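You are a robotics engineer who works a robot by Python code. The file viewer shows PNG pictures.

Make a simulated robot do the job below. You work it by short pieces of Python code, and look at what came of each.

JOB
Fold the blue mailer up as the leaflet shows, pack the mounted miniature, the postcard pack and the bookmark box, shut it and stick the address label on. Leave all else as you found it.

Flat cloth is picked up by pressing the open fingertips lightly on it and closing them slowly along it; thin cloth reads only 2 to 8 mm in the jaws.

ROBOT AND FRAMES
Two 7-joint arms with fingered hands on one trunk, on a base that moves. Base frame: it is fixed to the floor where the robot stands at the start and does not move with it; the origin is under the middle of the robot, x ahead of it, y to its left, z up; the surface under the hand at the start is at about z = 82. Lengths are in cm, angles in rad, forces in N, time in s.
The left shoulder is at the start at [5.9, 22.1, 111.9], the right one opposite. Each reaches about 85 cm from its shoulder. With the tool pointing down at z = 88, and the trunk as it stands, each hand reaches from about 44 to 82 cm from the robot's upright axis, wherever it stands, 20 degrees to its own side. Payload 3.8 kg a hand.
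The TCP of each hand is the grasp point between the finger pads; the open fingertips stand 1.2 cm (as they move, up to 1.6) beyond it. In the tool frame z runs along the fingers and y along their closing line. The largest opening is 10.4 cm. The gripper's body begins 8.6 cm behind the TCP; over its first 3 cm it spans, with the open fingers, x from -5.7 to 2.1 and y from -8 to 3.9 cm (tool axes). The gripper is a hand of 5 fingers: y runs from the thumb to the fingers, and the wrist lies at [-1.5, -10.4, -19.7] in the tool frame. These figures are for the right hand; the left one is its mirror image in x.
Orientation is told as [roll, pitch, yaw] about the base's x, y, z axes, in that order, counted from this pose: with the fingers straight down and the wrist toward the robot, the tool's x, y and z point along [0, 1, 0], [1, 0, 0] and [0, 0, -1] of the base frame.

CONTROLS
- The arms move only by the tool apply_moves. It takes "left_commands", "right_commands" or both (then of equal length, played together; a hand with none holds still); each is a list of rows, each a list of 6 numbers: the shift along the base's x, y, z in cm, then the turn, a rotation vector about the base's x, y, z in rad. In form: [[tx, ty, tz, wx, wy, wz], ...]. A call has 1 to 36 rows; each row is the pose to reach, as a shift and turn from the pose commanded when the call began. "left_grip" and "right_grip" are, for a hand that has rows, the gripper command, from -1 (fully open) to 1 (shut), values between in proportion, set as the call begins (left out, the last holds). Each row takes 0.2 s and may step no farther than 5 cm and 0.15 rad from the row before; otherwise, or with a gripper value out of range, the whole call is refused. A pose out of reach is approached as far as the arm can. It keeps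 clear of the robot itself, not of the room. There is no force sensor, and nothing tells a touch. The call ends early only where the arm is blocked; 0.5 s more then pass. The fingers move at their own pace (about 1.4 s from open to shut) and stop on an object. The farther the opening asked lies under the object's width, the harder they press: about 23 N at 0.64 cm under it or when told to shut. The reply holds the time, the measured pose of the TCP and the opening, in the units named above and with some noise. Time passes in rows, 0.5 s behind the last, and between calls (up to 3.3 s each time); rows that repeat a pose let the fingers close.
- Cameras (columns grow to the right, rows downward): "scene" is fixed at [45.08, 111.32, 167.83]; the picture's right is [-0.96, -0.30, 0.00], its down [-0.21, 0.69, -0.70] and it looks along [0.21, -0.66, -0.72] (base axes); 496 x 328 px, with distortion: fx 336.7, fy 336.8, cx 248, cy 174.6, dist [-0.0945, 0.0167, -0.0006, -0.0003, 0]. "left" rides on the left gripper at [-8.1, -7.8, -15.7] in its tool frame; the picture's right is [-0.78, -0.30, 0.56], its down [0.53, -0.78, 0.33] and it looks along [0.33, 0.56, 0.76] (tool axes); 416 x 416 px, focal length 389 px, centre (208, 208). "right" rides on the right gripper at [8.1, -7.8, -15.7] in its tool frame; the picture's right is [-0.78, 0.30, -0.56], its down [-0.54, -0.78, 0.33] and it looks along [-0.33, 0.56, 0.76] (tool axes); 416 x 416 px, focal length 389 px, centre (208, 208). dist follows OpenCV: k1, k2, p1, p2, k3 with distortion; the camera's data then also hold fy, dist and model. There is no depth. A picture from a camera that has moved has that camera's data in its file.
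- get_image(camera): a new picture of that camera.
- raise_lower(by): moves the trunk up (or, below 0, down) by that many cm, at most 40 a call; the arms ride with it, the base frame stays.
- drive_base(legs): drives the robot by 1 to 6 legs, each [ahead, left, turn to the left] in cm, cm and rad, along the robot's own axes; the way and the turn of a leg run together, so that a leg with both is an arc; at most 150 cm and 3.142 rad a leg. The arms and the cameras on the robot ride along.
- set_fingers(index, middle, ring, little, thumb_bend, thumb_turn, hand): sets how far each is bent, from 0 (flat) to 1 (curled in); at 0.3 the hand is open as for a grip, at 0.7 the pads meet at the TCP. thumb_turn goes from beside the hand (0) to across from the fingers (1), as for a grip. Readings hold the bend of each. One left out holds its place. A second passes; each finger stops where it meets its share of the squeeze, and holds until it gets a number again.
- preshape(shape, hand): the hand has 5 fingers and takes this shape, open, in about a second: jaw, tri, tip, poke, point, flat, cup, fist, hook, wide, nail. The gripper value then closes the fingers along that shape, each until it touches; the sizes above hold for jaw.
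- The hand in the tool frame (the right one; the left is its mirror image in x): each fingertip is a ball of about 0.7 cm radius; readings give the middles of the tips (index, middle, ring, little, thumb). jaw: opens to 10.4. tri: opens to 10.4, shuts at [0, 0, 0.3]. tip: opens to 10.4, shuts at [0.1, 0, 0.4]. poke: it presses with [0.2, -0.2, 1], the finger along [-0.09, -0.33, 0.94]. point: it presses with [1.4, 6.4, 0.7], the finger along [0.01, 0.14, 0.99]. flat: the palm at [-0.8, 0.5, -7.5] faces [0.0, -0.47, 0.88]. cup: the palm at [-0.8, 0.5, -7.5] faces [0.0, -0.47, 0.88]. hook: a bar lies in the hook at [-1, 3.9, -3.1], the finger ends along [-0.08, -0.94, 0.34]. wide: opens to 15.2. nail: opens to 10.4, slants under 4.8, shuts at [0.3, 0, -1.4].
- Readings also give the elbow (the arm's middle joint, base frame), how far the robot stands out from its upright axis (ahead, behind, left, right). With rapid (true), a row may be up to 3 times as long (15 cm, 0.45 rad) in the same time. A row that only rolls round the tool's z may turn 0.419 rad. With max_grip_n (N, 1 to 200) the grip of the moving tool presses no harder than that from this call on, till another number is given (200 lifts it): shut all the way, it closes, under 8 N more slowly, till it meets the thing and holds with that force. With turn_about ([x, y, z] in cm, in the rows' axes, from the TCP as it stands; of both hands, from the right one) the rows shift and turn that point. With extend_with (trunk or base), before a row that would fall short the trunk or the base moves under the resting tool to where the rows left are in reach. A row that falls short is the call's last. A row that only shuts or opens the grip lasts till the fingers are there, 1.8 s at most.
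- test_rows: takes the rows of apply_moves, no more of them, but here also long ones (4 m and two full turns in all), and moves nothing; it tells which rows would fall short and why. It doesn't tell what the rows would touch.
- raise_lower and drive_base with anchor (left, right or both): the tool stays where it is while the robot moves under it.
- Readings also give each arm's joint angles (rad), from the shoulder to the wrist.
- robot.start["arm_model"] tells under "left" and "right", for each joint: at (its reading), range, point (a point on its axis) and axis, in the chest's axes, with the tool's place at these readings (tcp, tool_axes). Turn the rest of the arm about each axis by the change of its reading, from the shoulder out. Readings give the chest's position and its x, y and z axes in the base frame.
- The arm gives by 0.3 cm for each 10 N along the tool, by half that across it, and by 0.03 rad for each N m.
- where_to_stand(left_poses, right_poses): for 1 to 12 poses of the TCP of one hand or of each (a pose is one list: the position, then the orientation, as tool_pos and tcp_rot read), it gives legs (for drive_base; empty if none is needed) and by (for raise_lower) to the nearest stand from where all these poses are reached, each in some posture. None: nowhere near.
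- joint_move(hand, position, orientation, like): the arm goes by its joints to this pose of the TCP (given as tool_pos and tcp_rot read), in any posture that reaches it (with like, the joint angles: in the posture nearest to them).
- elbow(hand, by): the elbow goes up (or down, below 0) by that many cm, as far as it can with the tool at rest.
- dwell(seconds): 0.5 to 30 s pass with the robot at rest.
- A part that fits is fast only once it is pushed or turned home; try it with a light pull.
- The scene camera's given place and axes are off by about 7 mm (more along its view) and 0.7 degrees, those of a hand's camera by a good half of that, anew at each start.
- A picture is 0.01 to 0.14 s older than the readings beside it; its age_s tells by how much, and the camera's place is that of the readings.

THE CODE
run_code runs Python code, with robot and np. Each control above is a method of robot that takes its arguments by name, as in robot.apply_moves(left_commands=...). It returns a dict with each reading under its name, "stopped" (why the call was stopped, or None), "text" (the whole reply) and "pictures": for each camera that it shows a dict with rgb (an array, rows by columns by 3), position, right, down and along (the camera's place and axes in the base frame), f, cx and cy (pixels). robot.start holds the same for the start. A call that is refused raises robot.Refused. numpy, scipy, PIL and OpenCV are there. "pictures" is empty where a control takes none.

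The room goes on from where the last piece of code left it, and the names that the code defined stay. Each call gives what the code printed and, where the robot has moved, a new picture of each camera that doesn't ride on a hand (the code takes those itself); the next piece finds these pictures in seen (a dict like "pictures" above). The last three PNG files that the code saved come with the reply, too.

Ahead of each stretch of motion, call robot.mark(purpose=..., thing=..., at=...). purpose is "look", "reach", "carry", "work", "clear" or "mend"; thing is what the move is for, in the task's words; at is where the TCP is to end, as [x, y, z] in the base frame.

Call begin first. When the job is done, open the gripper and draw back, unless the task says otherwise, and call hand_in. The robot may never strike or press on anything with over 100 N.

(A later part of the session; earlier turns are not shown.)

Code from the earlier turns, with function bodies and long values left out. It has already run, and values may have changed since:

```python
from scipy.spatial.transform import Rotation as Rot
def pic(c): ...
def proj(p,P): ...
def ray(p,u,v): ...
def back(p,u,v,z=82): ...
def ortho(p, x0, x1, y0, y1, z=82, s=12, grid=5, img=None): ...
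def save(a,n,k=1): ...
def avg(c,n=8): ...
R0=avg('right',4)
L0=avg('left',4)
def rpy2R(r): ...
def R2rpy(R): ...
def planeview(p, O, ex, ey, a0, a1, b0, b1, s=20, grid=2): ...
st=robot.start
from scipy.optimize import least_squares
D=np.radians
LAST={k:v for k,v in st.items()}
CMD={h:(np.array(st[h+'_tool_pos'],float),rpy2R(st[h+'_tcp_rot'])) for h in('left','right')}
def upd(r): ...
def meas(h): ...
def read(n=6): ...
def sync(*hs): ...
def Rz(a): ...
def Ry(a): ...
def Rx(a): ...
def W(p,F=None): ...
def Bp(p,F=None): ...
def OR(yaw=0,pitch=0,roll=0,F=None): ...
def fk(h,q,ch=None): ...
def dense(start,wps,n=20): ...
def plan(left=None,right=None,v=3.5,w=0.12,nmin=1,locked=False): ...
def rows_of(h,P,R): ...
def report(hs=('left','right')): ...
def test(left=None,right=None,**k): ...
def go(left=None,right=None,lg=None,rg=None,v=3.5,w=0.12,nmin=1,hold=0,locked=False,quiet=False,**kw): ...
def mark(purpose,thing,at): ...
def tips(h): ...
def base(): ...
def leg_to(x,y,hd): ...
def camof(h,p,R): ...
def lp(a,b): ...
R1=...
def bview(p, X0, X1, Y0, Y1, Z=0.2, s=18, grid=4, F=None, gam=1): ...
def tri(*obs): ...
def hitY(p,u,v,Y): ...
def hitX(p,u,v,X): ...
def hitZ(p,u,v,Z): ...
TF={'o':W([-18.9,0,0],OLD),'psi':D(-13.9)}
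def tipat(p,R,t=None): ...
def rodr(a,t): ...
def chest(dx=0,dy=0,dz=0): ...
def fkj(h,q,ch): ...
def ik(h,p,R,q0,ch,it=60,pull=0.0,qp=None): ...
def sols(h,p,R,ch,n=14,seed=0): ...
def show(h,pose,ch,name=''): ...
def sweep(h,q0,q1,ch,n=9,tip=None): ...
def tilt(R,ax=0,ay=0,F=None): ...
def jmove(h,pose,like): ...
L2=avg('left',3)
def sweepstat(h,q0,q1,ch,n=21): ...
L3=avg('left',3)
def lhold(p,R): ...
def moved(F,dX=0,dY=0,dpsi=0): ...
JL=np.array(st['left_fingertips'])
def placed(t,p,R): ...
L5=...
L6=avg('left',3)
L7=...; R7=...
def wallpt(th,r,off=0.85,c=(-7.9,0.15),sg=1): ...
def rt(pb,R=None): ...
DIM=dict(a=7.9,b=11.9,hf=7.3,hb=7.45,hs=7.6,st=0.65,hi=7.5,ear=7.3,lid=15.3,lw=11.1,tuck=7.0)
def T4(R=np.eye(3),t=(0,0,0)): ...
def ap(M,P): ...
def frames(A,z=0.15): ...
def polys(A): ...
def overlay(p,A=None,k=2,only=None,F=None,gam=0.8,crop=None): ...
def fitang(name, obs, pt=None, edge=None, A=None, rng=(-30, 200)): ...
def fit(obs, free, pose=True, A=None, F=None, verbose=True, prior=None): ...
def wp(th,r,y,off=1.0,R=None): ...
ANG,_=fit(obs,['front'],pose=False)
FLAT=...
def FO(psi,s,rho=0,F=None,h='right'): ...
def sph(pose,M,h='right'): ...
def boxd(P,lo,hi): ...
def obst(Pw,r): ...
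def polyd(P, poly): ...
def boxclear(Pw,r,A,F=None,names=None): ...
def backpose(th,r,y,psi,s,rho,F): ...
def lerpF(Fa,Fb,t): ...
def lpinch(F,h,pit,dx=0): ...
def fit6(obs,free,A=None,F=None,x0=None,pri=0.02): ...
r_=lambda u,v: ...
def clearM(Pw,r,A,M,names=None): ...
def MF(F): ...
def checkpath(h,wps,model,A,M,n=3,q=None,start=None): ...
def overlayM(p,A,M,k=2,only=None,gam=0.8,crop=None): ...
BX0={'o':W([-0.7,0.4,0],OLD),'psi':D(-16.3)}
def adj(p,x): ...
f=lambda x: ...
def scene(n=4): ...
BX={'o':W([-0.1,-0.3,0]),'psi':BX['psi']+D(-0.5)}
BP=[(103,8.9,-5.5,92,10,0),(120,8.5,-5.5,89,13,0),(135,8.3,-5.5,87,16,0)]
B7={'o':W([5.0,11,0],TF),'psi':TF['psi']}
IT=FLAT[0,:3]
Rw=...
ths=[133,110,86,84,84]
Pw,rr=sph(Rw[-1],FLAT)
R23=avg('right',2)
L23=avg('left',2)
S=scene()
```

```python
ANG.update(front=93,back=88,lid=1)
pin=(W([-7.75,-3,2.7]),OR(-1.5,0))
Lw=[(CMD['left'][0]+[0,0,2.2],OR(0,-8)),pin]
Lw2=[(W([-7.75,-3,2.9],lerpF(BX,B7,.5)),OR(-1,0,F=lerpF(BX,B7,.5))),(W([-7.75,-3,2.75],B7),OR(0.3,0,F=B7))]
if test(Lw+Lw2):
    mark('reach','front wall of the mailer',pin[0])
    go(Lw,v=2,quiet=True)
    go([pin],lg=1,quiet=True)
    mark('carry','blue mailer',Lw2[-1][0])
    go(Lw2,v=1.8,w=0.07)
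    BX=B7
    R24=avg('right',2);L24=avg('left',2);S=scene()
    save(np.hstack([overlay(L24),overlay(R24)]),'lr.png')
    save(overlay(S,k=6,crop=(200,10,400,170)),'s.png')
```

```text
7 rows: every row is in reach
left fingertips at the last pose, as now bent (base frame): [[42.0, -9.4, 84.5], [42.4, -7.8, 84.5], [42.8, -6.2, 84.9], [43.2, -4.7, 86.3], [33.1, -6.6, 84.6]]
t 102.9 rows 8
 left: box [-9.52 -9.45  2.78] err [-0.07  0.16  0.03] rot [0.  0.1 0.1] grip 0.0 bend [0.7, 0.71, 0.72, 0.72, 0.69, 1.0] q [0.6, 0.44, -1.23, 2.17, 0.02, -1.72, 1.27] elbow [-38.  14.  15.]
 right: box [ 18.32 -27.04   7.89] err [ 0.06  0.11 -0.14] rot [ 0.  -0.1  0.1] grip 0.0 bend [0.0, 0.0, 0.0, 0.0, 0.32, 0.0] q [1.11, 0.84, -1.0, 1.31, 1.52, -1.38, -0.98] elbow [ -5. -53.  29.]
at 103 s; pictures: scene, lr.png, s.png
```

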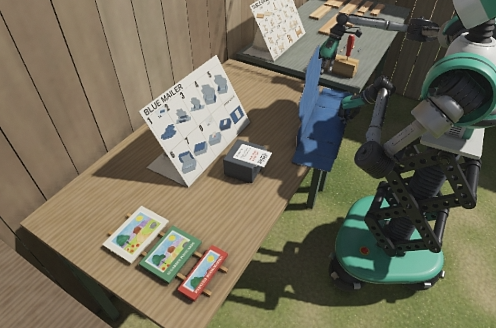

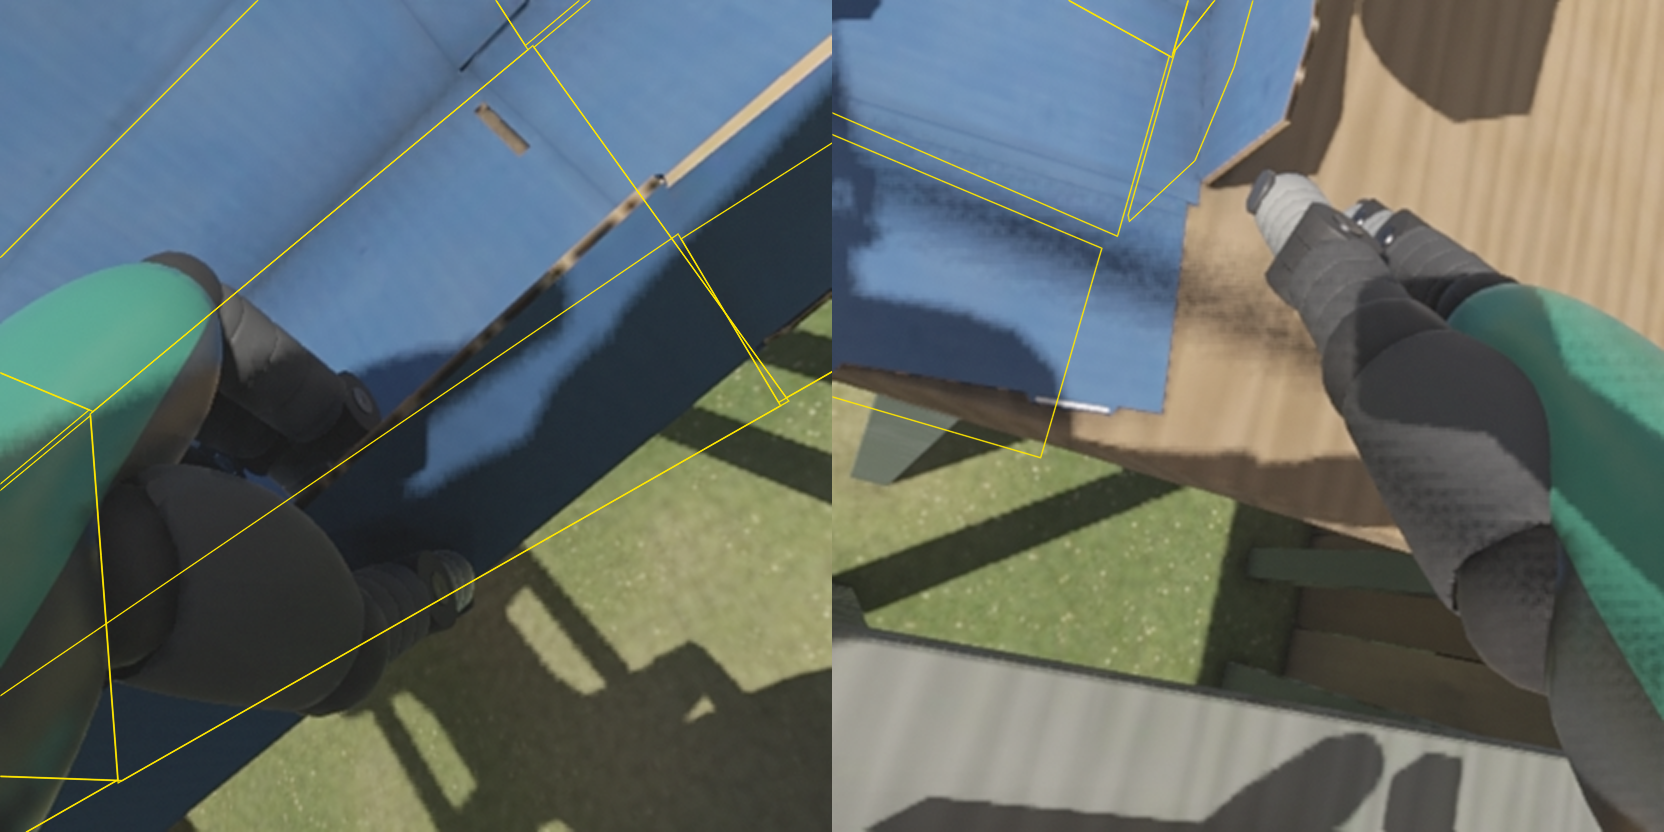

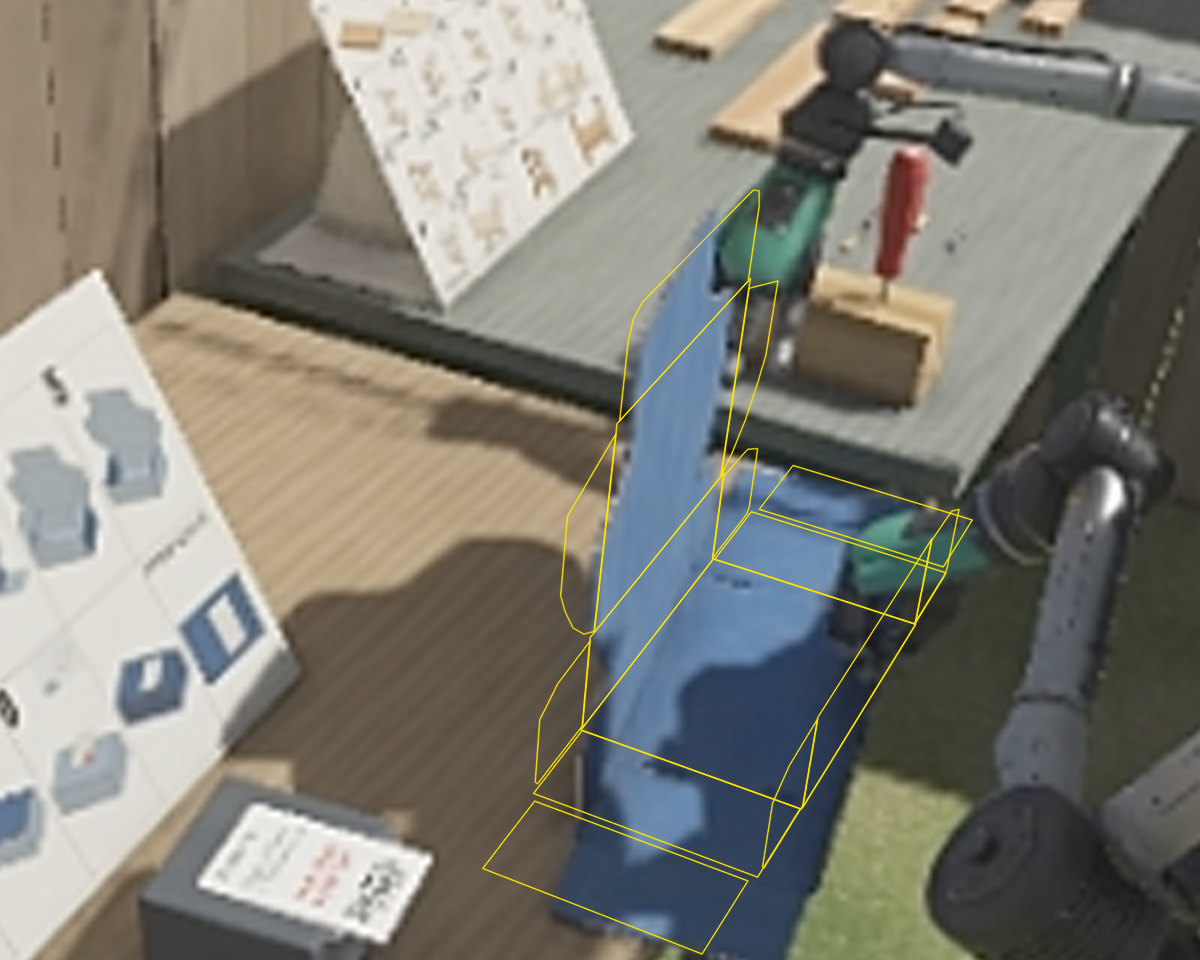

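```python
obs=[(L24,230.5,35,'base',[7.85,-11.9,.13]),(L24,251,64.5,'base',[3.95,-11.35,.13]),(L24,331,89,'front',[-7.3,-11.7,0]),(L24,260,271,'front',[0,-10,-.13],[0,10,-.13]),(L24,95,407,'front',[0,-10,-.13],[0,10,-.13]),
(R24,*r_(1163,411),'base',[7.4,-27.65,.13]),(R24,*r_(1198,204),'base',[7.8,-19.5,.13]),(R24,*r_(1288,121),'ebr',[5.7,-7.4,0]),(S,200+553/6,10+915/6,'base',[7.4,27.65,0])]
A,F=fit(obs,['front','back'])
pbx=Bp(CMD['left'][0],F);Rbx=Rz(-F['psi'])@CMD['left'][1];print(pbx)
tg=(W(pbx,B7),Rz(B7['psi']+D(-0.5))@Rbx)
if test([tg]):
    mark('carry','blue mailer',tg[0])
    go([tg],v=1.5,w=0.06)
    ANG.update(front=A['front'],back=A['back'])
    R24=avg('right',2);L24=avg('left',2);S=scene()
    save(np.hstack([overlay(L24),overlay(R24)]),'lr.png')
    save(overlay(S,k=6,crop=(200,20,400,185)),'s.png')
```

```text
pose TF [ 4.45 11.92  0.  ] 9.5 {'front': np.float64(90.0), 'back': np.float64(87.6)} res [ 1.1  0.1  1.   1.3 -1.9  2.2  2.6  0.7  4.   4.1  1.  -0.5 -1.   2.6
 -1.3 -0.1]
[-7.74569038 -2.6761231   2.75      ]
2 rows: every row is in reach
left fingertips at the last pose, as now bent (base frame): [[38.0, -8.1, 84.5], [38.4, -6.5, 84.5], [38.9, -5.0, 84.9], [39.6, -3.6, 86.1], [37.0, -7.3, 84.7]]
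t 104.0 rows 4
 left: box [-7.76 -2.55  2.7 ] err [-0.01  0.13 -0.05] rot [ 0.1  0.2 -0.1] grip 0.0 bend [0.7, 0.71, 0.72, 0.72, 0.7, 1.0] q [0.61, 0.52, -1.22, 2.2, 0.1, -1.58, 1.14] elbow [-25.  32.  16.]
 right: box [ 11.18 -29.75   7.89] err [ 0.09  0.09 -0.14] rot [ 0.  -0.1  0.1] grip 0.0 bend [0.0, 0.0, 0.0, 0.0, 0.32, 0.0] q [1.11, 0.84, -1.0, 1.31, 1.52, -1.38, -0.98] elbow [-21. -44.  29.]
at 104 s; pictures: scene, lr.png, s.png
```

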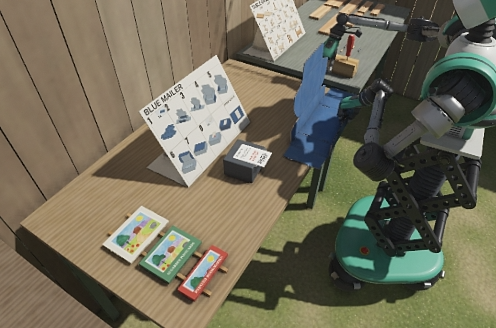

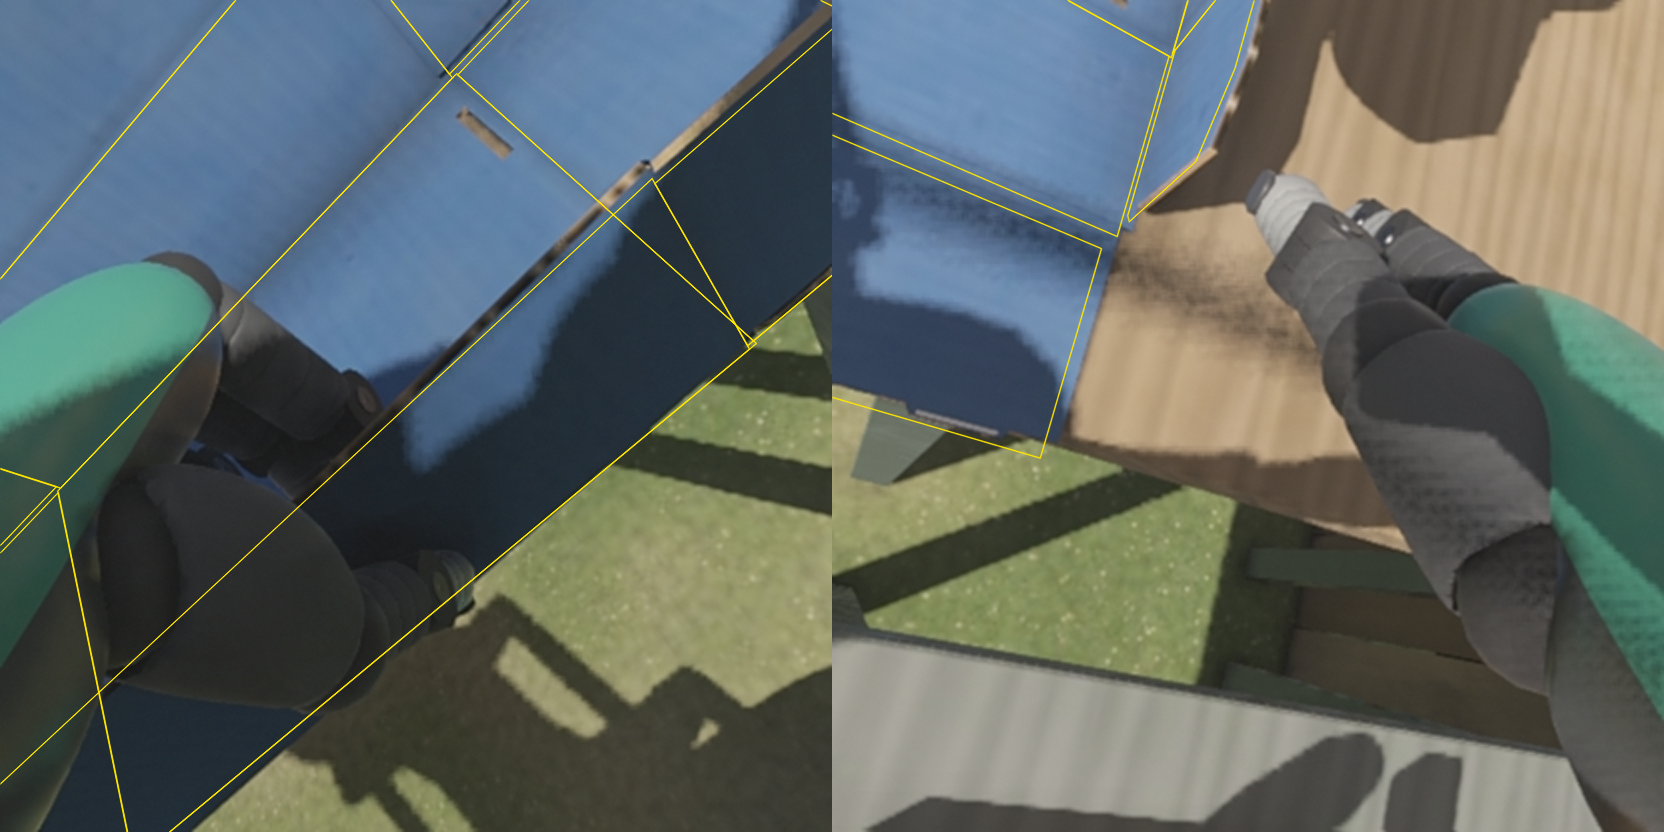

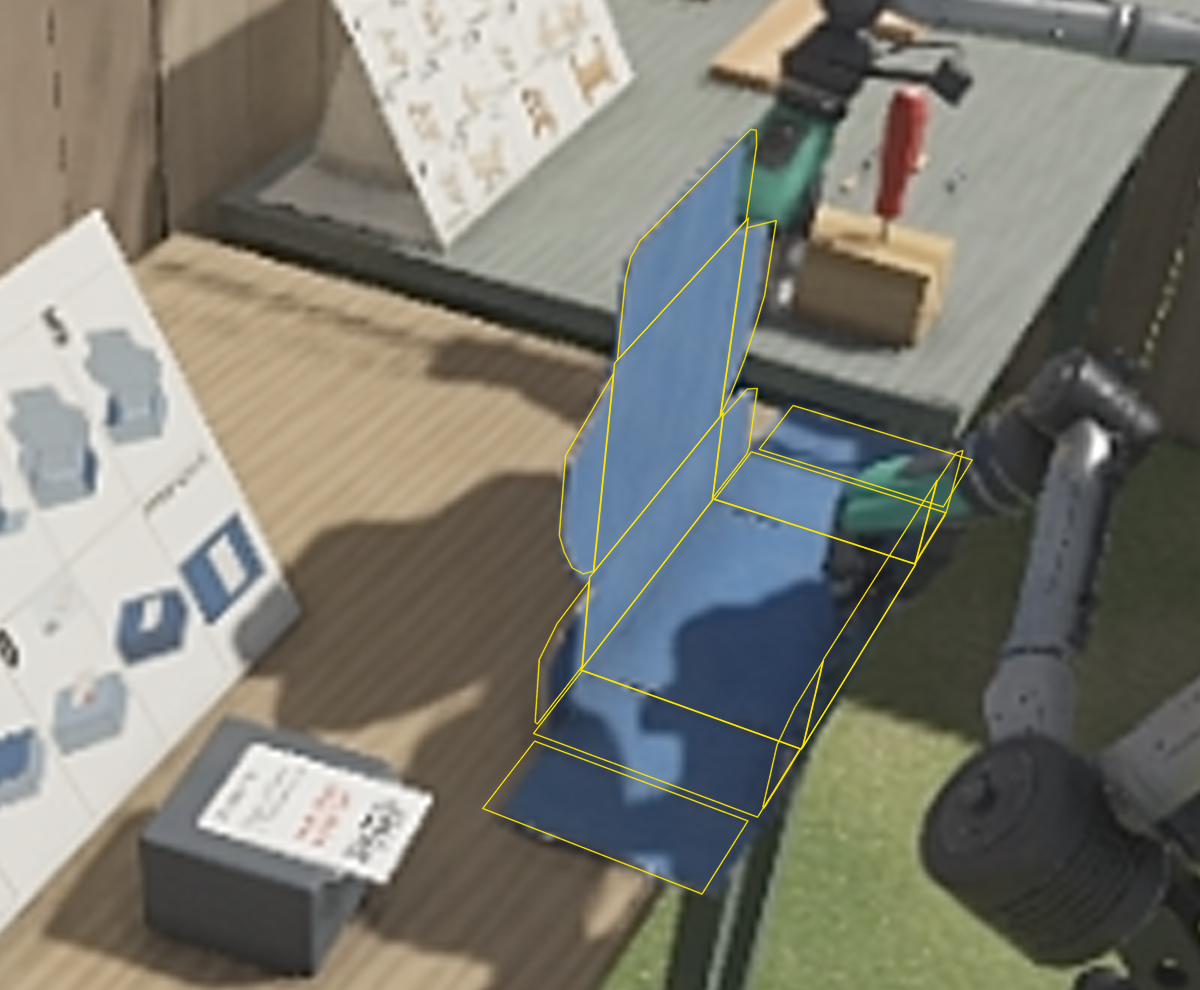

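```python
JM=(JL[0]+JL[4])/2
RH=tilt(OR(-80,0),0.5,-3)
hold=placed(JM,W([-0.7,3,0.35]),RH)
print(np.array([Bp(hold[0]+RH@t) for t in JL]).round(2))
p0,Rc=CMD['left']
Lw=[(p0+[0,0,4.5],Rc),(W([-6.5,-1,10]),OR(-22,0)),(W([-1.8,2.5,10]),OR(-70,0)),(hold[0]+[0,0,4],RH),hold]
if test(Lw):
    mark('reach','base panel of the mailer',hold[0])
    go([CMD['left']],lg=0.3,quiet=True)
    go(Lw[:1],lg=-1,v=4,quiet=True)
    go(Lw[1:],v=3,quiet=True)
    mark('reach','right back ear of the mailer',CMD['right'][0])
    r=upd(robot.set_fingers(middle=1,ring=1,little=1,hand='right'));report();print(LAST['right_fingertips'],tips('left'))
    R25=avg('right',2);L25=avg('left',2)
    save(np.hstack([overlay(L25),overlay(R25)]),'lr.png')
```

```text
[[ 0.05 -2.85  0.33]
 [ 1.8  -2.54  0.21]
 [ 3.46 -2.46  0.75]
 [ 4.72 -1.86  2.81]
 [-1.45  8.85  0.37]]
14 rows: every row is in reach
left fingertips at the last pose, as now bent (base frame): [[45.6, -4.1, 82.3], [47.3, -4.1, 82.4], [48.9, -3.9, 83.0], [50.4, -4.2, 84.2], [46.1, -3.0, 82.4]]
 left: box [-0.23  3.26  1.11] err [0.14 0.24 0.48] rot [-1.3 -0.3  0.1] grip 9.25 bend [0.32, 0.3, 0.3, 0.3, 0.37, 0.98] q [0.77, 0.75, -1.04, 1.84, 1.26, -0.98, -0.6] elbow [-24.  38.  22.]
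 right: box [ 11.13 -29.74   8.01] err [ 0.03  0.1  -0.02] rot [-0.1 -0.3  0.1] grip 3.95 bend [0.0, 0.52, 0.59, 0.59, 0.33, 0.11] q [1.11, 0.84, -1.0, 1.31, 1.52, -1.38, -0.98] elbow [-21. -44.  29.]
[[1.24, 9.61, -2.44], [-1.1, 2.68, 0.88], [-2.89, 2.13, -0.05], [-5.2, 2.03, -1.17], [4.05, 5.49, -4.67]] [[ 0.3  -2.62  1.  ]
 [ 1.83 -2.39  0.91]
 [ 3.56 -2.11  1.31]
 [ 4.91 -1.6   3.35]
 [-1.28  9.04  0.87]]
at 112 s; pictures: scene, lr.png
```

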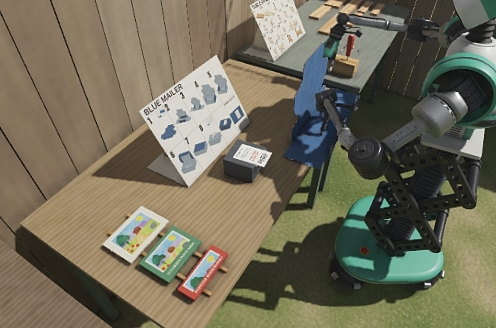

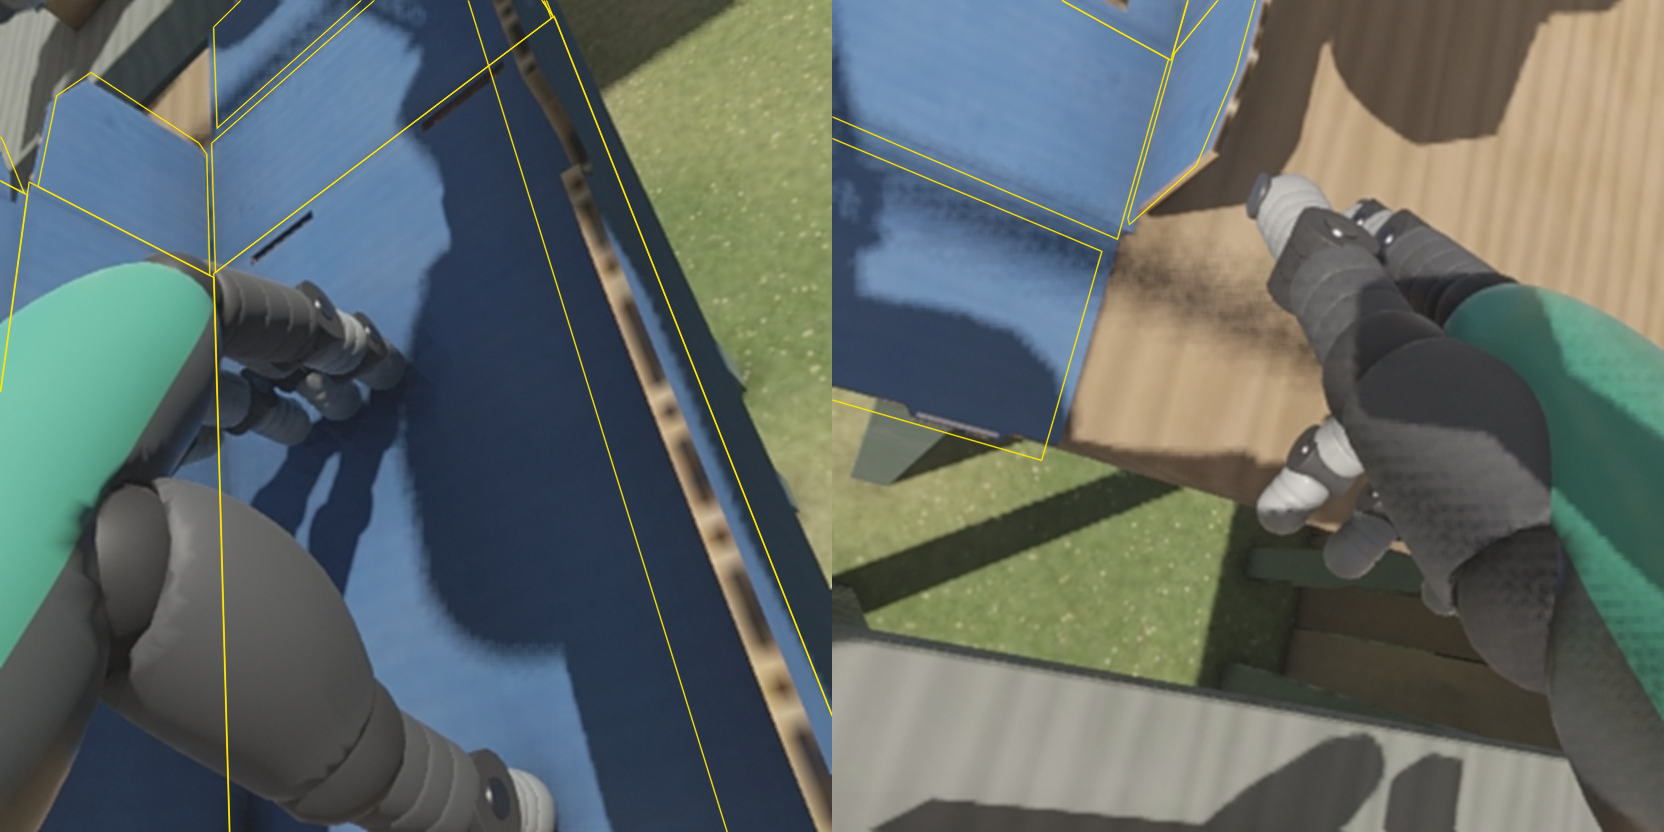

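```python
obs=[(L25,141.5,119,'base',[3.95,-11.35,.13]),(L25,231.5,48.5,'base',[-3.95,-11.35,.13]),(L25,287.5,85,'front',[-7.3,-11.7,0]),(L25,405,372.5,'front',[-7.3,-10,0],[-7.3,10,0]),(L25,372,195,'front',[0,-10,-.13],[0,10,-.13]),
(L25,7.5,98,'back',[7.45,-11.4,0]),
(R25,*r_(1058,443),'base',[7.4,-27.65,.13]),(R25,*r_(1133,231),'base',[7.8,-19.5,.13]),(R25,*r_(1217,153),'ebr',[5.7,-7.4,0])]
ANG,BX=fit(obs,['front','back'])
PNT=FLAT.copy()
for i,(a,b,c) in zip((-1.06,-2.9,-4.6),((5,6,7),(8,9,10),(11,None,12))):
    PNT[a]=[i,-0.6,-3.7,1.0]
    if b: PNT[b]=[i,2.3,-3.5,1.15]
PNT=np.vstack([PNT,[-4.5,1.6,-4.2,1.1]]);PNT[0,:3]=[1.22,9.7,-2.5];IT=PNT[0,:3]
def earpose(which,phi,psi,s,z,h='right',r=5.7,off=0.95,rho=0):
    sg=-1 if h=='right' else 1;t=D(phi);bx=1 if which=='b' else -1
    lean=z*np.tan(D(90-ANG['back' if which=='b' else 'front']))*max(0,1-phi/60)
    H=np.array([bx*(7.9+lean),sg*11.7]);e=np.array([-bx*np.sin(t),sg*np.cos(t)]);o=np.array([bx*np.cos(t),sg*np.sin(t)])
    c=H+r*e+off*o;R=FO(-sg*psi,s,rho,h=h)
    return placed(IT*([1,1,1] if h=='right' else [-1,1,1]),W([c[0],c[1],z]),R)
EB=[(-9,78,50,4.4),(20,76,50,4.2),(50,70,50,4.2),(80,62,51,4.2),(110,57,52,4.2),(141,55,52,4.2)]
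EF=[(-12,55,55,4.4),(20,60,57,4.4),(50,68,60,4.6),(80,75,62,4.8),(110,80,63,4.8),(141,82,63,4.8)]
wb=[earpose('b',*e) for e in EB];wf=[earpose('f',*e) for e in EF]
print('back');checkpath('right',wb,PNT,lambda s:dict(ANG,ebr=max(0,np.interp(s,range(7),[0]+[e[0] for e in EB]))),MF(BX),n=1)
print('front');checkpath('right',wf[1:],PNT,lambda s:dict(ANG,ebr=93,efr=max(0,np.interp(s,range(6),[e[0] for e in EF]))),MF(BX),n=1,start=wf[0])
test(None,wb)
```

```text
pose TF [ 4.22 11.11  0.  ] 2.7 {'front': np.float64(245.7), 'back': np.float64(84.0)} res [ 1.5 -2.7 -3.3 -0.1 -0.3  7.1  2.  -0.5  4.3  3.7  1.8  3.3 -4.  -2.3
 -1.7  2. ]
back
0.0 low 7.3 {} {} ik 0.0 0.64
1.0 low 3.6 {'ebr': (0.4, 1)} {} ik 0.0 0.7
2.0 low 3.4 {'ebr': (-0.2, 1)} {} ik 0.0 0.75
3.0 low 3.4 {'ebr': (-0.2, 0)} {} ik 0.0 0.77
4.0 low 3.4 {'ebr': (-0.1, 0)} {} ik 0.0 0.58
5.0 low 3.4 {'ebr': (0.1, 0)} {} ik 0.0 0.51
6.0 low 3.4 {'ebr': (0.3, 0)} {} ik 0.0 0.55
front
0.0 low 3.6 {} {} ik 0.0 0.03
1.0 low 3.6 {} {} ik 0.0 0.21
2.0 low 3.8 {} {} ik 0.0 0.4
3.0 low 4.0 {} {} ik 0.0 0.52
4.0 low 4.0 {'ebr': (2.3, 0)} {} ik 0.0 0.56
5.0 low 4.0 {} {} ik 0.0 0.53
8 rows: every row is in reach
right fingertips at the last pose, as now bent (base frame): [[47.0, -14.9, 86.2], [40.5, -24.2, 90.2], [41.6, -25.0, 91.4], [42.8, -26.1, 91.5], [42.7, -15.1, 89.6]]
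at 114 s; pictures: scene
```

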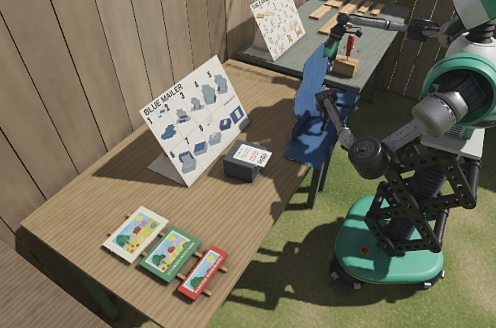

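```python
BX={'o':W([4.9,11.3,0],TF),'psi':TF['psi']+D(1)};ANG.update(front=85,back=87.6)
obs[2]=(L25,287.5,85,'front',[-7.3,1.05,0])
ANG,BX=fit(obs,['front','back'])
R25b=avg('right',2)
save(np.hstack([overlay(L25),overlay(R25b)]),'lr.png')
```

```text
pose TF [ 4.45 11.31  0.  ] 1.9 {'front': np.float64(88.5), 'back': np.float64(84.3)} res [ 0.8 -0.7 -3.7  3.1 -1.6 -2.   0.3 -0.8  3.7  4.9  0.2  1.4 -3.9 -3.5
 -2.1  0.5]
at 116 s; pictures: lr.png
```

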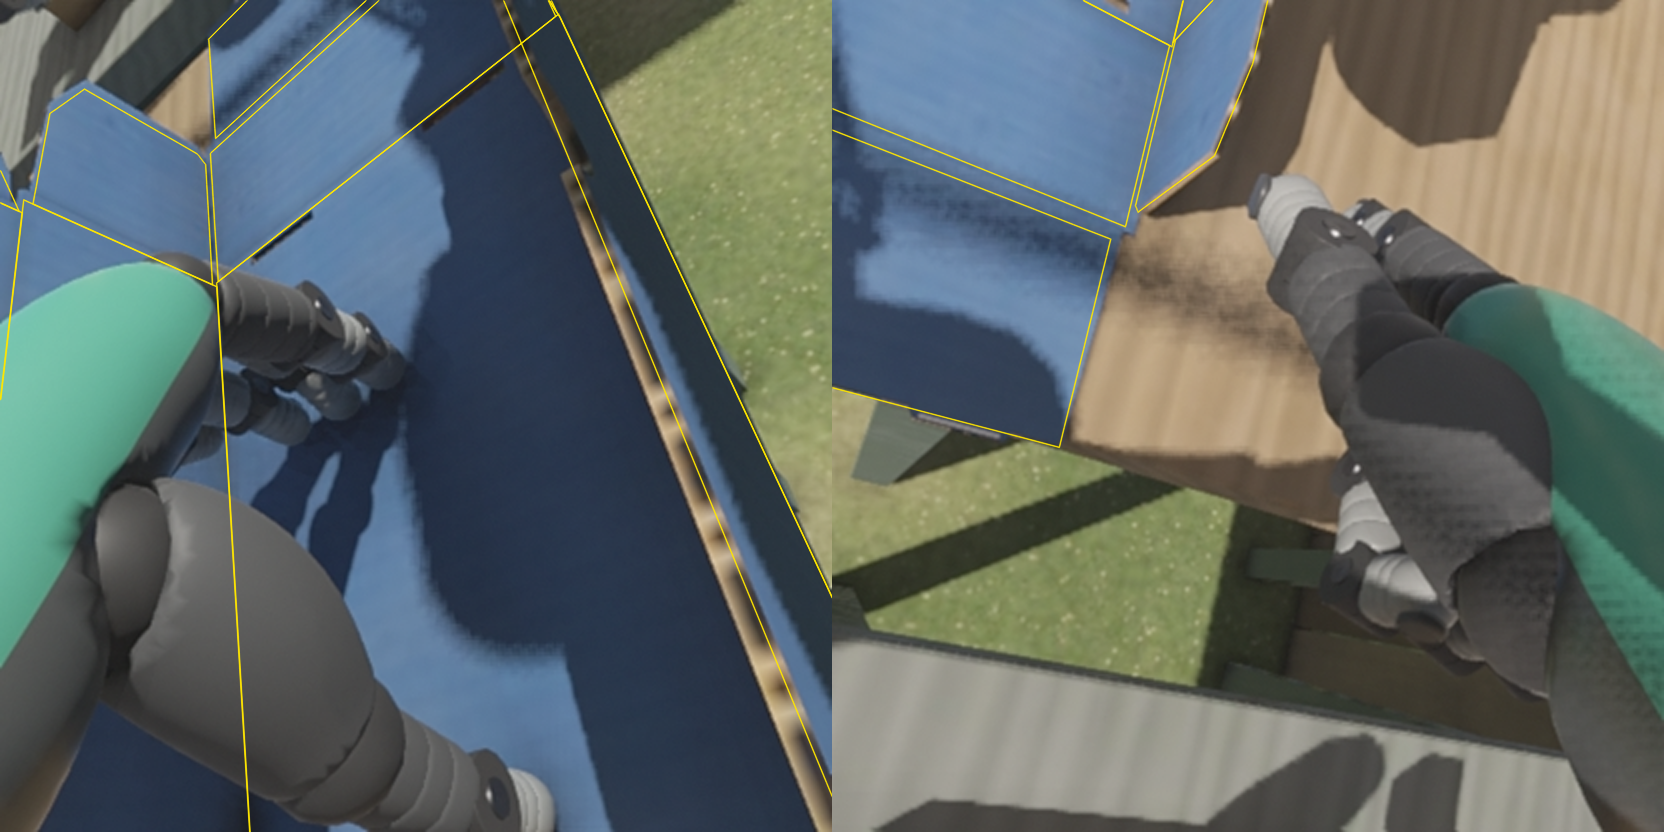

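```python
PT=dict(slot=[3.95,11.35],slit=[7.85,11.9],inner=[7.4,27.65],outer=[7.8,19.5],ear=[13.6,19.1],ear2=[14.8,16.6],notch=[15.35,11.1],flap=[27.75,17.6],flap2=[22.05,17.5],slotend=[5.5,11.35])
names=list(PT)
O=[]
def add(p,cam,k,ep,lst):
    for u,v,n,sx,sy in lst: O.append((p,cam,u/k,v/k,ep,n,sx,sy))
add(R0,1,3,0,[(590,858,'slot',-1,1),(677,737,'slot',1,1),(912,1193,'slot',-1,-1),(285,634,'inner',-1,1),(490,457,'inner',1,1),(537,917,'slit',-1,1),(329,897,'ear',-1,1)])
add(R1,1,2.5,0,[(205,455,'slot',1,-1),(107,601,'slot',-1,-1),(252,402,'slit',1,-1),(65,685,'slit',-1,-1),(398,839,'inner',-1,-1),(306,294,'notch',1,-1),(478,236,'flap',1,-1),(416,408,'ear',1,-1),(160,902,'ear',-1,-1)])
add(L2,0,2,0,[(610,556,'slot',1,1),(757,633,'slot',-1,1),(552,536,'slit',1,1),(748,157,'slit',1,-1),(636,168,'notch',1,-1),(472,483,'notch',1,1),(550,92,'flap',1,-1),(604,87,'flap2',1,-1),(335,504,'flap',1,1),(433,607,'ear',1,1)])
add(L3,0,2,0,[(555,132,'slot',-1,-1),(385,249,'slot',1,-1),(658,50,'slit',-1,-1),(326,280,'slit',1,-1)])
add(L5,0,2,1,[(676,222,'slit',1,1),(745,267,'slotend',1,1),(398,270,'ear',1,1),(440,191,'ear2',1,1),(351,98,'flap2',1,1),(309,31,'flap',1,1),(563,52,'notch',1,1),(450,411,'outer',1,1)])
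add(L7,0,2,2,[(690,757,'slot',-1,1),(369,134,'slot',1,-1),(304,178,'slit',1,-1),(301,60,'outer',1,-1),(441,778,'slotend',1,1)][:4])
add(R7,1,2,2,[(1489-832,37,'slot',-1,1)])
add(L25,0,2,3,[(283,238,'slot',1,-1),(463,97,'slot',-1,-1)])
add(L24,0,2,3,[(485,133,'slot',1,-1),(441,77,'slit',1,-1)])
add(R25,1,2,3,[(1058-832,443,'inner',1,-1),(1133-832,231,'outer',1,-1)])
add(R24,1,2,3,[(1058-832,441,'inner',1,-1),(1133-832,229,'outer',1,-1)])
EP=[BX0,BX0,{'o':W([14.6,-0.5,0],TF),'psi':TF['psi']+D(6.5)},BX]
def adjc(p,x):
    q=dict(p);C=np.stack([p['right'],p['down'],p['along']],1);q['position']=p['position']+C@x[:3];C2=C@Rot.from_rotvec(D(x[3:6])).as_matrix()
    q['right'],q['down'],q['along']=C2.T;return q
def tooltip(p,h,t):
    c0={'left':L0,'right':R0}[h];P0=np.array(st[h+'_tool_pos']);Rr=rpy2R(st[h+'_tcp_rot'])
    C0=np.stack([c0['right'],c0['down'],c0['along']],1);C=np.stack([p['right'],p['down'],p['along']],1)
    return p['position']+C@C0.T@(P0+Rr@np.array(t)-c0['position'])
FO_=[(L3,0,410/2,439/2,tooltip(L3,'left',[-0.7,3.22,0.4])),(L5,0,381/2,367/2,tooltip(L5,'left',JL[0])),(R0,1,668/3,570/3,tooltip(R0,'right',st['right_fingertips'][0]))]
extra=[((R0,1,547/3,392/3),(L6,0,155/2,259/2))]
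def res(x):
    cx=[x[0:6],x[6:12]];dz=x[12];ep=x[13:25].reshape(4,3);pt=x[25:].reshape(-1,2);r=[]
    for p,cam,u,v,e,n,sx,sy in O:
        d=ep[e]+(ep[0] if e==1 else 0);F={'o':W([d[0],d[1],dz],EP[e]),'psi':EP[e]['psi']+D(d[2])}
        q=np.array(PT[n])+pt[names.index(n)];r+=list(proj(adjc(p,cx[cam]),W([q[0]*sx,q[1]*sy,0.25],F))[0]-[u,v])
    for p,cam,u,v,P in FO_: r+=list((proj(adjc(p,cx[cam]),P)[0]-[u,v])/3)
    return np.r_[r,x[0:3]/0.3,x[3:6]/0.35,x[6:9]/0.3,x[9:12]/0.35,dz/0.12,ep[1]/0.08,x[25:]/0.25]
x0=np.zeros(25+2*len(names));s=least_squares(res,x0,loss='soft_l1',f_scale=1.5)
n=2*len(O);print('rms',res(x0)[:n].std().round(2),s.fun[:n].std().round(2));print(s.x[:6].round(2),s.x[6:12].round(2),s.x[12].round(2));print(s.x[13:25].reshape(4,3).round(2))
print({k:(np.array(PT[k])+s.x[25:].reshape(-1,2)[i]).round(2).tolist() for i,k in enumerate(names)});print(s.fun[:n].round(1));print(s.fun[n:n+6]*3)
```

```text
rms 2.59 0.77
[ 0.05 -0.04  0.35 -0.25 -0.32 -0.19] [ 0.17 -0.15  0.05  0.1  -0.28  0.02] 0.05
[[ 0.25  0.29  0.48]
 [-0.52 -0.01  0.03]
 [ 0.32 -0.13  0.84]
 [ 0.15  0.14  0.12]]
{'slot': [4.12, 11.42], 'slit': [7.93, 11.86], 'inner': [7.17, 27.51], 'outer': [7.93, 19.6], 'ear': [13.5, 19.07], 'ear2': [14.79, 16.52], 'notch': [15.43, 11.13], 'flap': [27.45, 17.62], 'flap2': [21.95, 17.54], 'slotend': [5.69, 11.38]}
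[-0.2  0.1  0.  -0.4 -0.1 -0.6 -0.5  1.1 -1.1 -0.1 -0.4 -0.1 -0.2  0.1
  0.5  0.1  1.  -0.   0.1  0.3  0.8  0.2  0.1  0.5 -0.1  0.3  0.2 -0.4
 -0.5  0.  -0.7 -0.3 -0.4 -0.2 -0.2 -0.3  0.4 -0.5 -0.7 -0.5 -0.1 -0.3
  1.1 -1.7  0.4  0.7  0.3  0.7 -0.7  1.1 -0.1  0.6  0.1  0.4  0.8 -0.3
  0.4 -0.1  0.9  0.1 -0.   0.1  0.1  0.1 -0.4  0.  -0.1  0.  -0.4 -0.1
 -0.1 -0.6 -0.4  0.3  0.  -1.3  0.3  0.1 -0.9  2.2 -0.3  0.4  0.9 -5.
  0.9  0.2 -1.7 -0.1 -1.4 -0.2  0.8  0.6  0.5  1.   0.2 -0.1  0.1  0.1
 -0.4 -0.2 -0.  -0.2]
[ 2.82474811 -0.49994896  1.39088303 -1.51920376  0.70044075 -3.02415267]
at 116 s; pictures: none, as the robot has not moved
```

```python
CX={'left':s.x[0:6].copy(),'right':s.x[6:12].copy()}
def cam(h,n=2): return adjc(avg(h,n),CX[h])
DIM.update(hs=7.7,hi=7.25)
Lc=adjc(L25,CX['left']);Rc_=adjc(R25,CX['right'])
SLOT=lambda sx,sy:[4.12*sx,11.42*sy,.13]
obs=[(Lc,141.5,119,'base',SLOT(1,-1)),(Lc,231.5,48.5,'base',SLOT(-1,-1)),(Lc,287.5,85,'front',[-7.3,1.05,0]),(Lc,405,372.5,'front',[-7.3,-10,0],[-7.3,10,0]),(Lc,372,195,'front',[0,-10,-.13],[0,10,-.13]),
(Lc,7.5,98,'back',[7.45,-11.2,0]),(Rc_,*r_(1058,443),'base',[7.17,-27.5,.13]),(Rc_,*r_(1133,231),'base',[7.93,-19.6,.13]),(Rc_,*r_(1217,153),'ebr',[5.6,-7.37,0])]
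ANG,BX=fit(obs,['front','back'])
wb=[earpose('b',*e) for e in EB]
rel=[earpose('b',112,57,52,4.2),earpose('b',82,60,54,4.6),earpose('b',62,62,56,6.5,r=8)]
if test(None,wb+rel):
    mark('work','right back ear of the mailer',wb[-1][0])
    go(None,wb,v=1.8,w=0.1)
    print(tips('right')[0],Bp(wb[-1][0]+wb[-1][1]@IT).round(2))
    La=cam('left');Ra=cam('right')
    mark('clear','right back ear of the mailer',rel[-1][0])
    go(None,rel,v=2.5,quiet=True)
    Lb=cam('left');Rb_=cam('right')
    save(np.vstack([np.hstack([overlay(La,dict(ANG,ebr=138),k=1.6),overlay(Ra,dict(ANG,ebr=138),k=1.6)]),np.hstack([overlay(Lb,dict(ANG,ebr=92),k=1.6),overlay(Rb_,dict(ANG,ebr=92),k=1.6)])]),'lr.png')
```

```text
pose TF [ 4.6  11.46  0.  ] 2.0 {'front': np.float64(88.3), 'back': np.float64(86.0)} res [-1.3  0.1 -1.1  0.1 -0.1 -0.9 -0.3  0.2  2.8  5.1 -0.1 -0.4 -0.3  0.1
 -3.1  1.3]
11 rows: every row is in reach
right fingertips at the last pose, as now bent (base frame): [[43.4, -22.5, 88.6], [39.6, -30.5, 95.2], [40.8, -31.4, 95.7], [42.1, -32.5, 96.3], [39.3, -22.9, 92.1]]
t 121.4 rows 15
 left: box [0.25 2.77 1.15] err [0.12 0.21 0.52] rot [-1.1 -0.3 -0. ] grip 9.03 bend [0.32, 0.3, 0.3, 0.3, 0.38, 0.97] q [0.77, 0.75, -1.04, 1.84, 1.26, -0.99, -0.6] elbow [-22.  39.  22.]
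 right: box [ -1.35 -16.75   4.43] err [-0.18  0.02 -0.04] rot [-0.1  0.   0.3] grip 3.95 bend [0.0, 1.0, 1.0, 1.0, 0.33, 0.13] q [0.94, 0.92, -1.12, 1.96, 1.17, -1.23, -0.07] elbow [-25. -45.  27.]
[ 3.3  -7.96  4.04] [ 3.57 -7.87  4.2 ]
at 123 s; pictures: scene, lr.png
```

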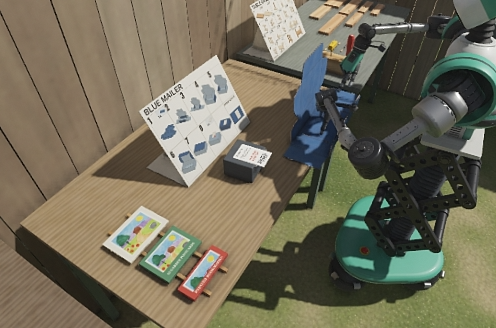

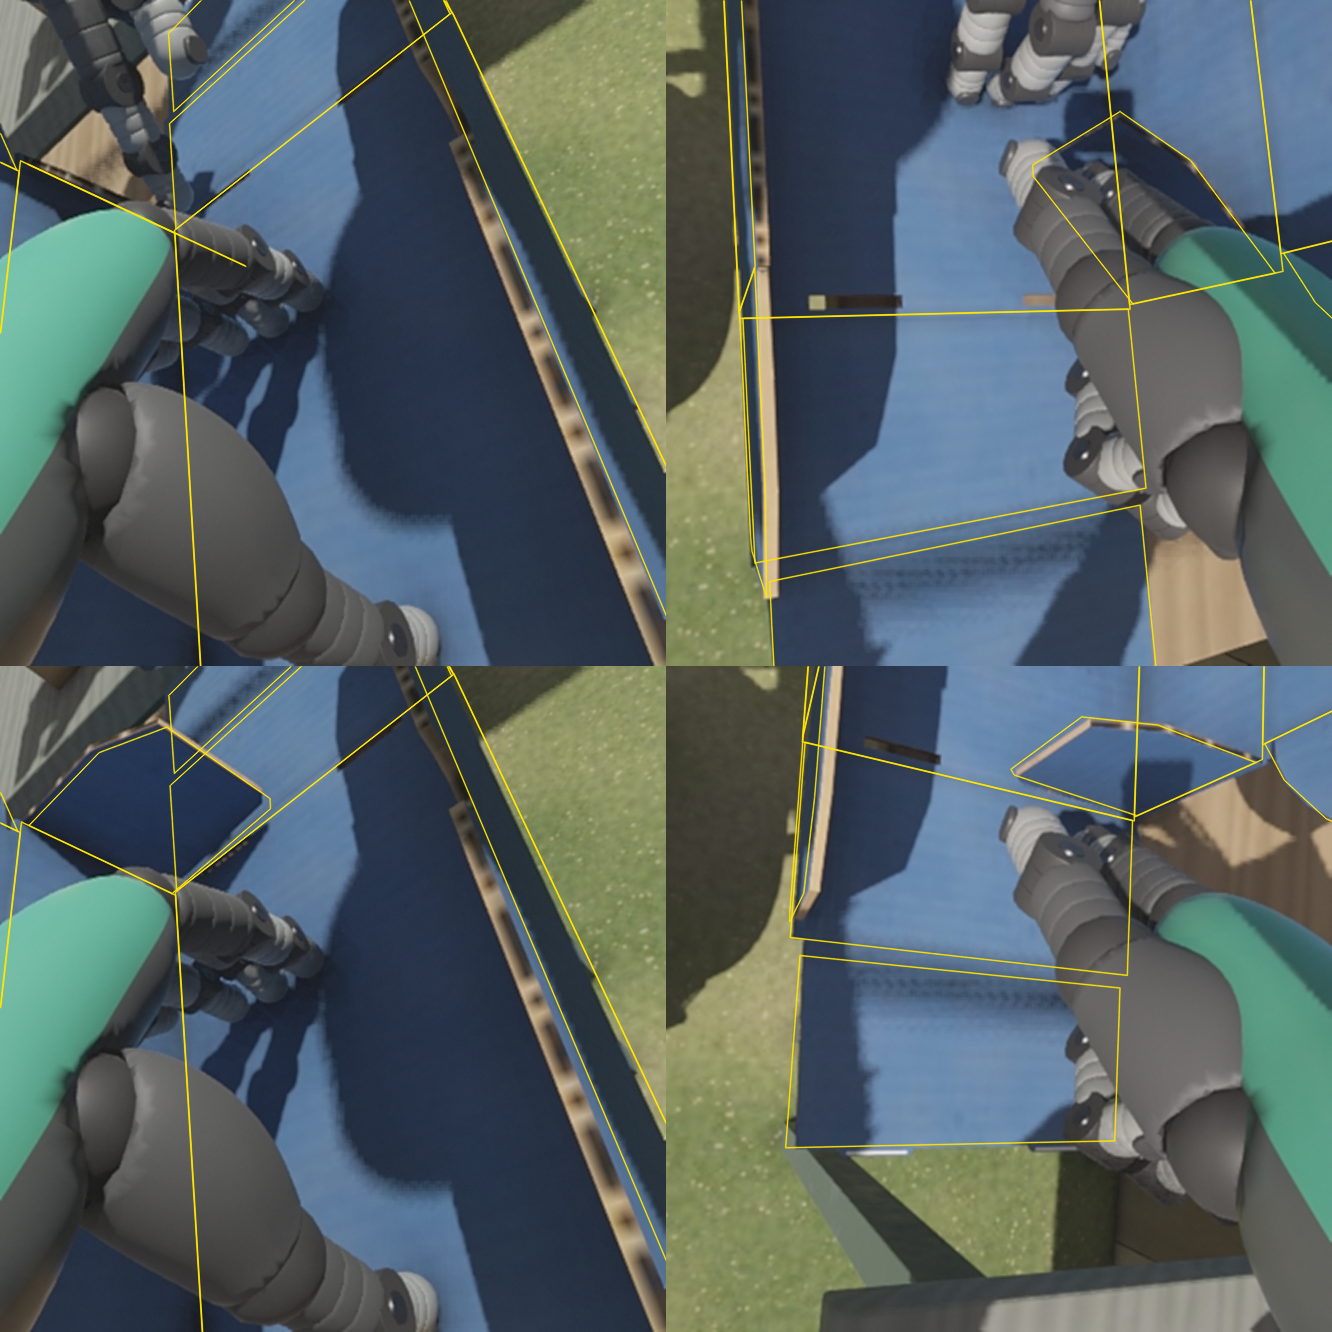

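```python
ANG.update(ebr=91,front=90)
EF=[(-10,68,56,4.6),(20,70,58,4.5),(50,73,60,4.6),(80,77,62,4.8),(110,80,63,4.8),(143,82,63,4.8)]
wf=[earpose('f',*e) for e in EF]
over=[placed(IT,W([-3,-19.5,9.5]),FO(66,56)),placed(IT,W([-9.7,-18.2,8.8]),FO(68,56))]
rel=[earpose('f',112,80,63,4.8),earpose('f',82,78,62,5.2),earpose('f',66,72,58,9,r=7)]
checkpath('right',over+wf,PNT,lambda s:dict(ANG,efr=max(0,np.interp(s,range(9),[0,0,0]+[e[0] for e in EF]))),MF(BX),n=2)
test(None,over+wf+rel)
```

```text
0.0 low 5.7 {} {} ik 0.0 0.54
0.5 low 7.8 {} {} ik 0.0 0.48
1.0 low 8.7 {} {} ik 0.0 0.41
1.5 low 8.5 {'efr': (2.4, 0)} {} ik 0.0 0.28
2.0 low 8.0 {'efr': (2.0, 0)} {} ik 0.0 0.18
2.5 low 5.8 {'efr': (1.0, 0)} {} ik 0.0 0.19
3.0 low 3.8 {'efr': (1.0, 0)} {} ik 0.0 0.21
3.5 low 3.7 {'efr': (0.4, 0)} {} ik 0.0 0.26
4.0 low 3.7 {'efr': (0.0, 0)} {} ik 0.0 0.33
4.5 low 3.7 {'efr': (-0.0, 0)} {} ik 0.0 0.39
5.0 low 3.8 {'efr': (0.0, 0)} {} ik 0.0 0.45
5.5 low 3.9 {'efr': (0.0, 0)} {} ik 0.0 0.5
6.0 low 4.0 {'efr': (0.0, 0)} {} ik 0.0 0.54
6.5 low 4.0 {'ebr': (2.0, 0), 'efr': (0.0, 0)} {} ik 0.0 0.56
7.0 low 4.0 {'front': (1.8, 13), 'ebr': (2.2, 0), 'efr': (0.0, 0)} {} ik 0.0 0.57
7.5 low 4.0 {'front': (1.2, 13), 'efr': (0.1, 0)} {} ik 0.0 0.56
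8.0 low 4.0 {'front': (0.5, 13), 'efr': (0.0, 0)} {} ik 0.0 0.54
14 rows: every row is in reach
right fingertips at the last pose, as now bent (base frame): [[40.5, -21.0, 91.1], [38.3, -29.3, 98.0], [39.6, -30.0, 98.5], [41.1, -30.9, 99.1], [36.6, -22.0, 94.7]]
at 125 s; pictures: scene
```

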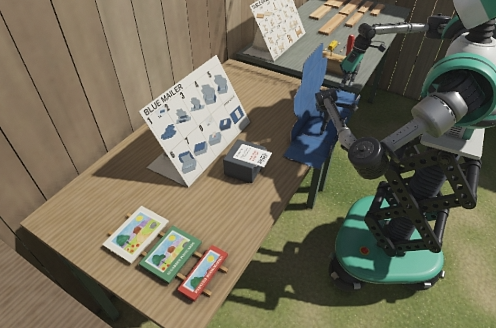

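```python
mark('reach','right front ear of the mailer',wf[0][0])
go(None,over+wf[:1],v=3,quiet=True)
mark('work','right front ear of the mailer',wf[-1][0])
go(None,wf[1:],v=1.8,w=0.1)
print(tips('right')[0],Bp(wf[-1][0]+wf[-1][1]@IT).round(2))
La=cam('left');Ra=cam('right')
mark('clear','right front ear of the mailer',rel[-1][0])
go(None,rel,v=2.5,quiet=True)
Lb=cam('left');Rb_=cam('right')
save(np.vstack([np.hstack([overlay(La,dict(ANG,efr=140),k=1.6),overlay(Ra,dict(ANG,efr=140),k=1.6)]),np.hstack([overlay(Lb,dict(ANG,efr=92),k=1.6),overlay(Rb_,dict(ANG,efr=92),k=1.6)])]),'lr.png')
```

```text
t 129.5 rows 11
 left: box [0.25 2.72 1.12] err [0.12 0.16 0.49] rot [-1.  -0.2  0. ] grip 8.94 bend [0.32, 0.3, 0.3, 0.3, 0.38, 0.97] q [0.77, 0.75, -1.04, 1.83, 1.26, -0.99, -0.6] elbow [-22.  39.  22.]
 right: box [ -3.83 -17.25   7.  ] err [0.03 0.32 0.02] rot [-0.1 -0.  -0.3] grip 3.97 bend [0.01, 1.0, 1.0, 1.0, 0.33, 0.13] q [1.03, 0.84, -1.15, 1.97, 1.25, -1.51, -0.44] elbow [-22. -44.  27.]
[-3.6  -7.72  4.78] [-3.71 -7.72  4.8 ]
at 131 s; pictures: scene, lr.png
```

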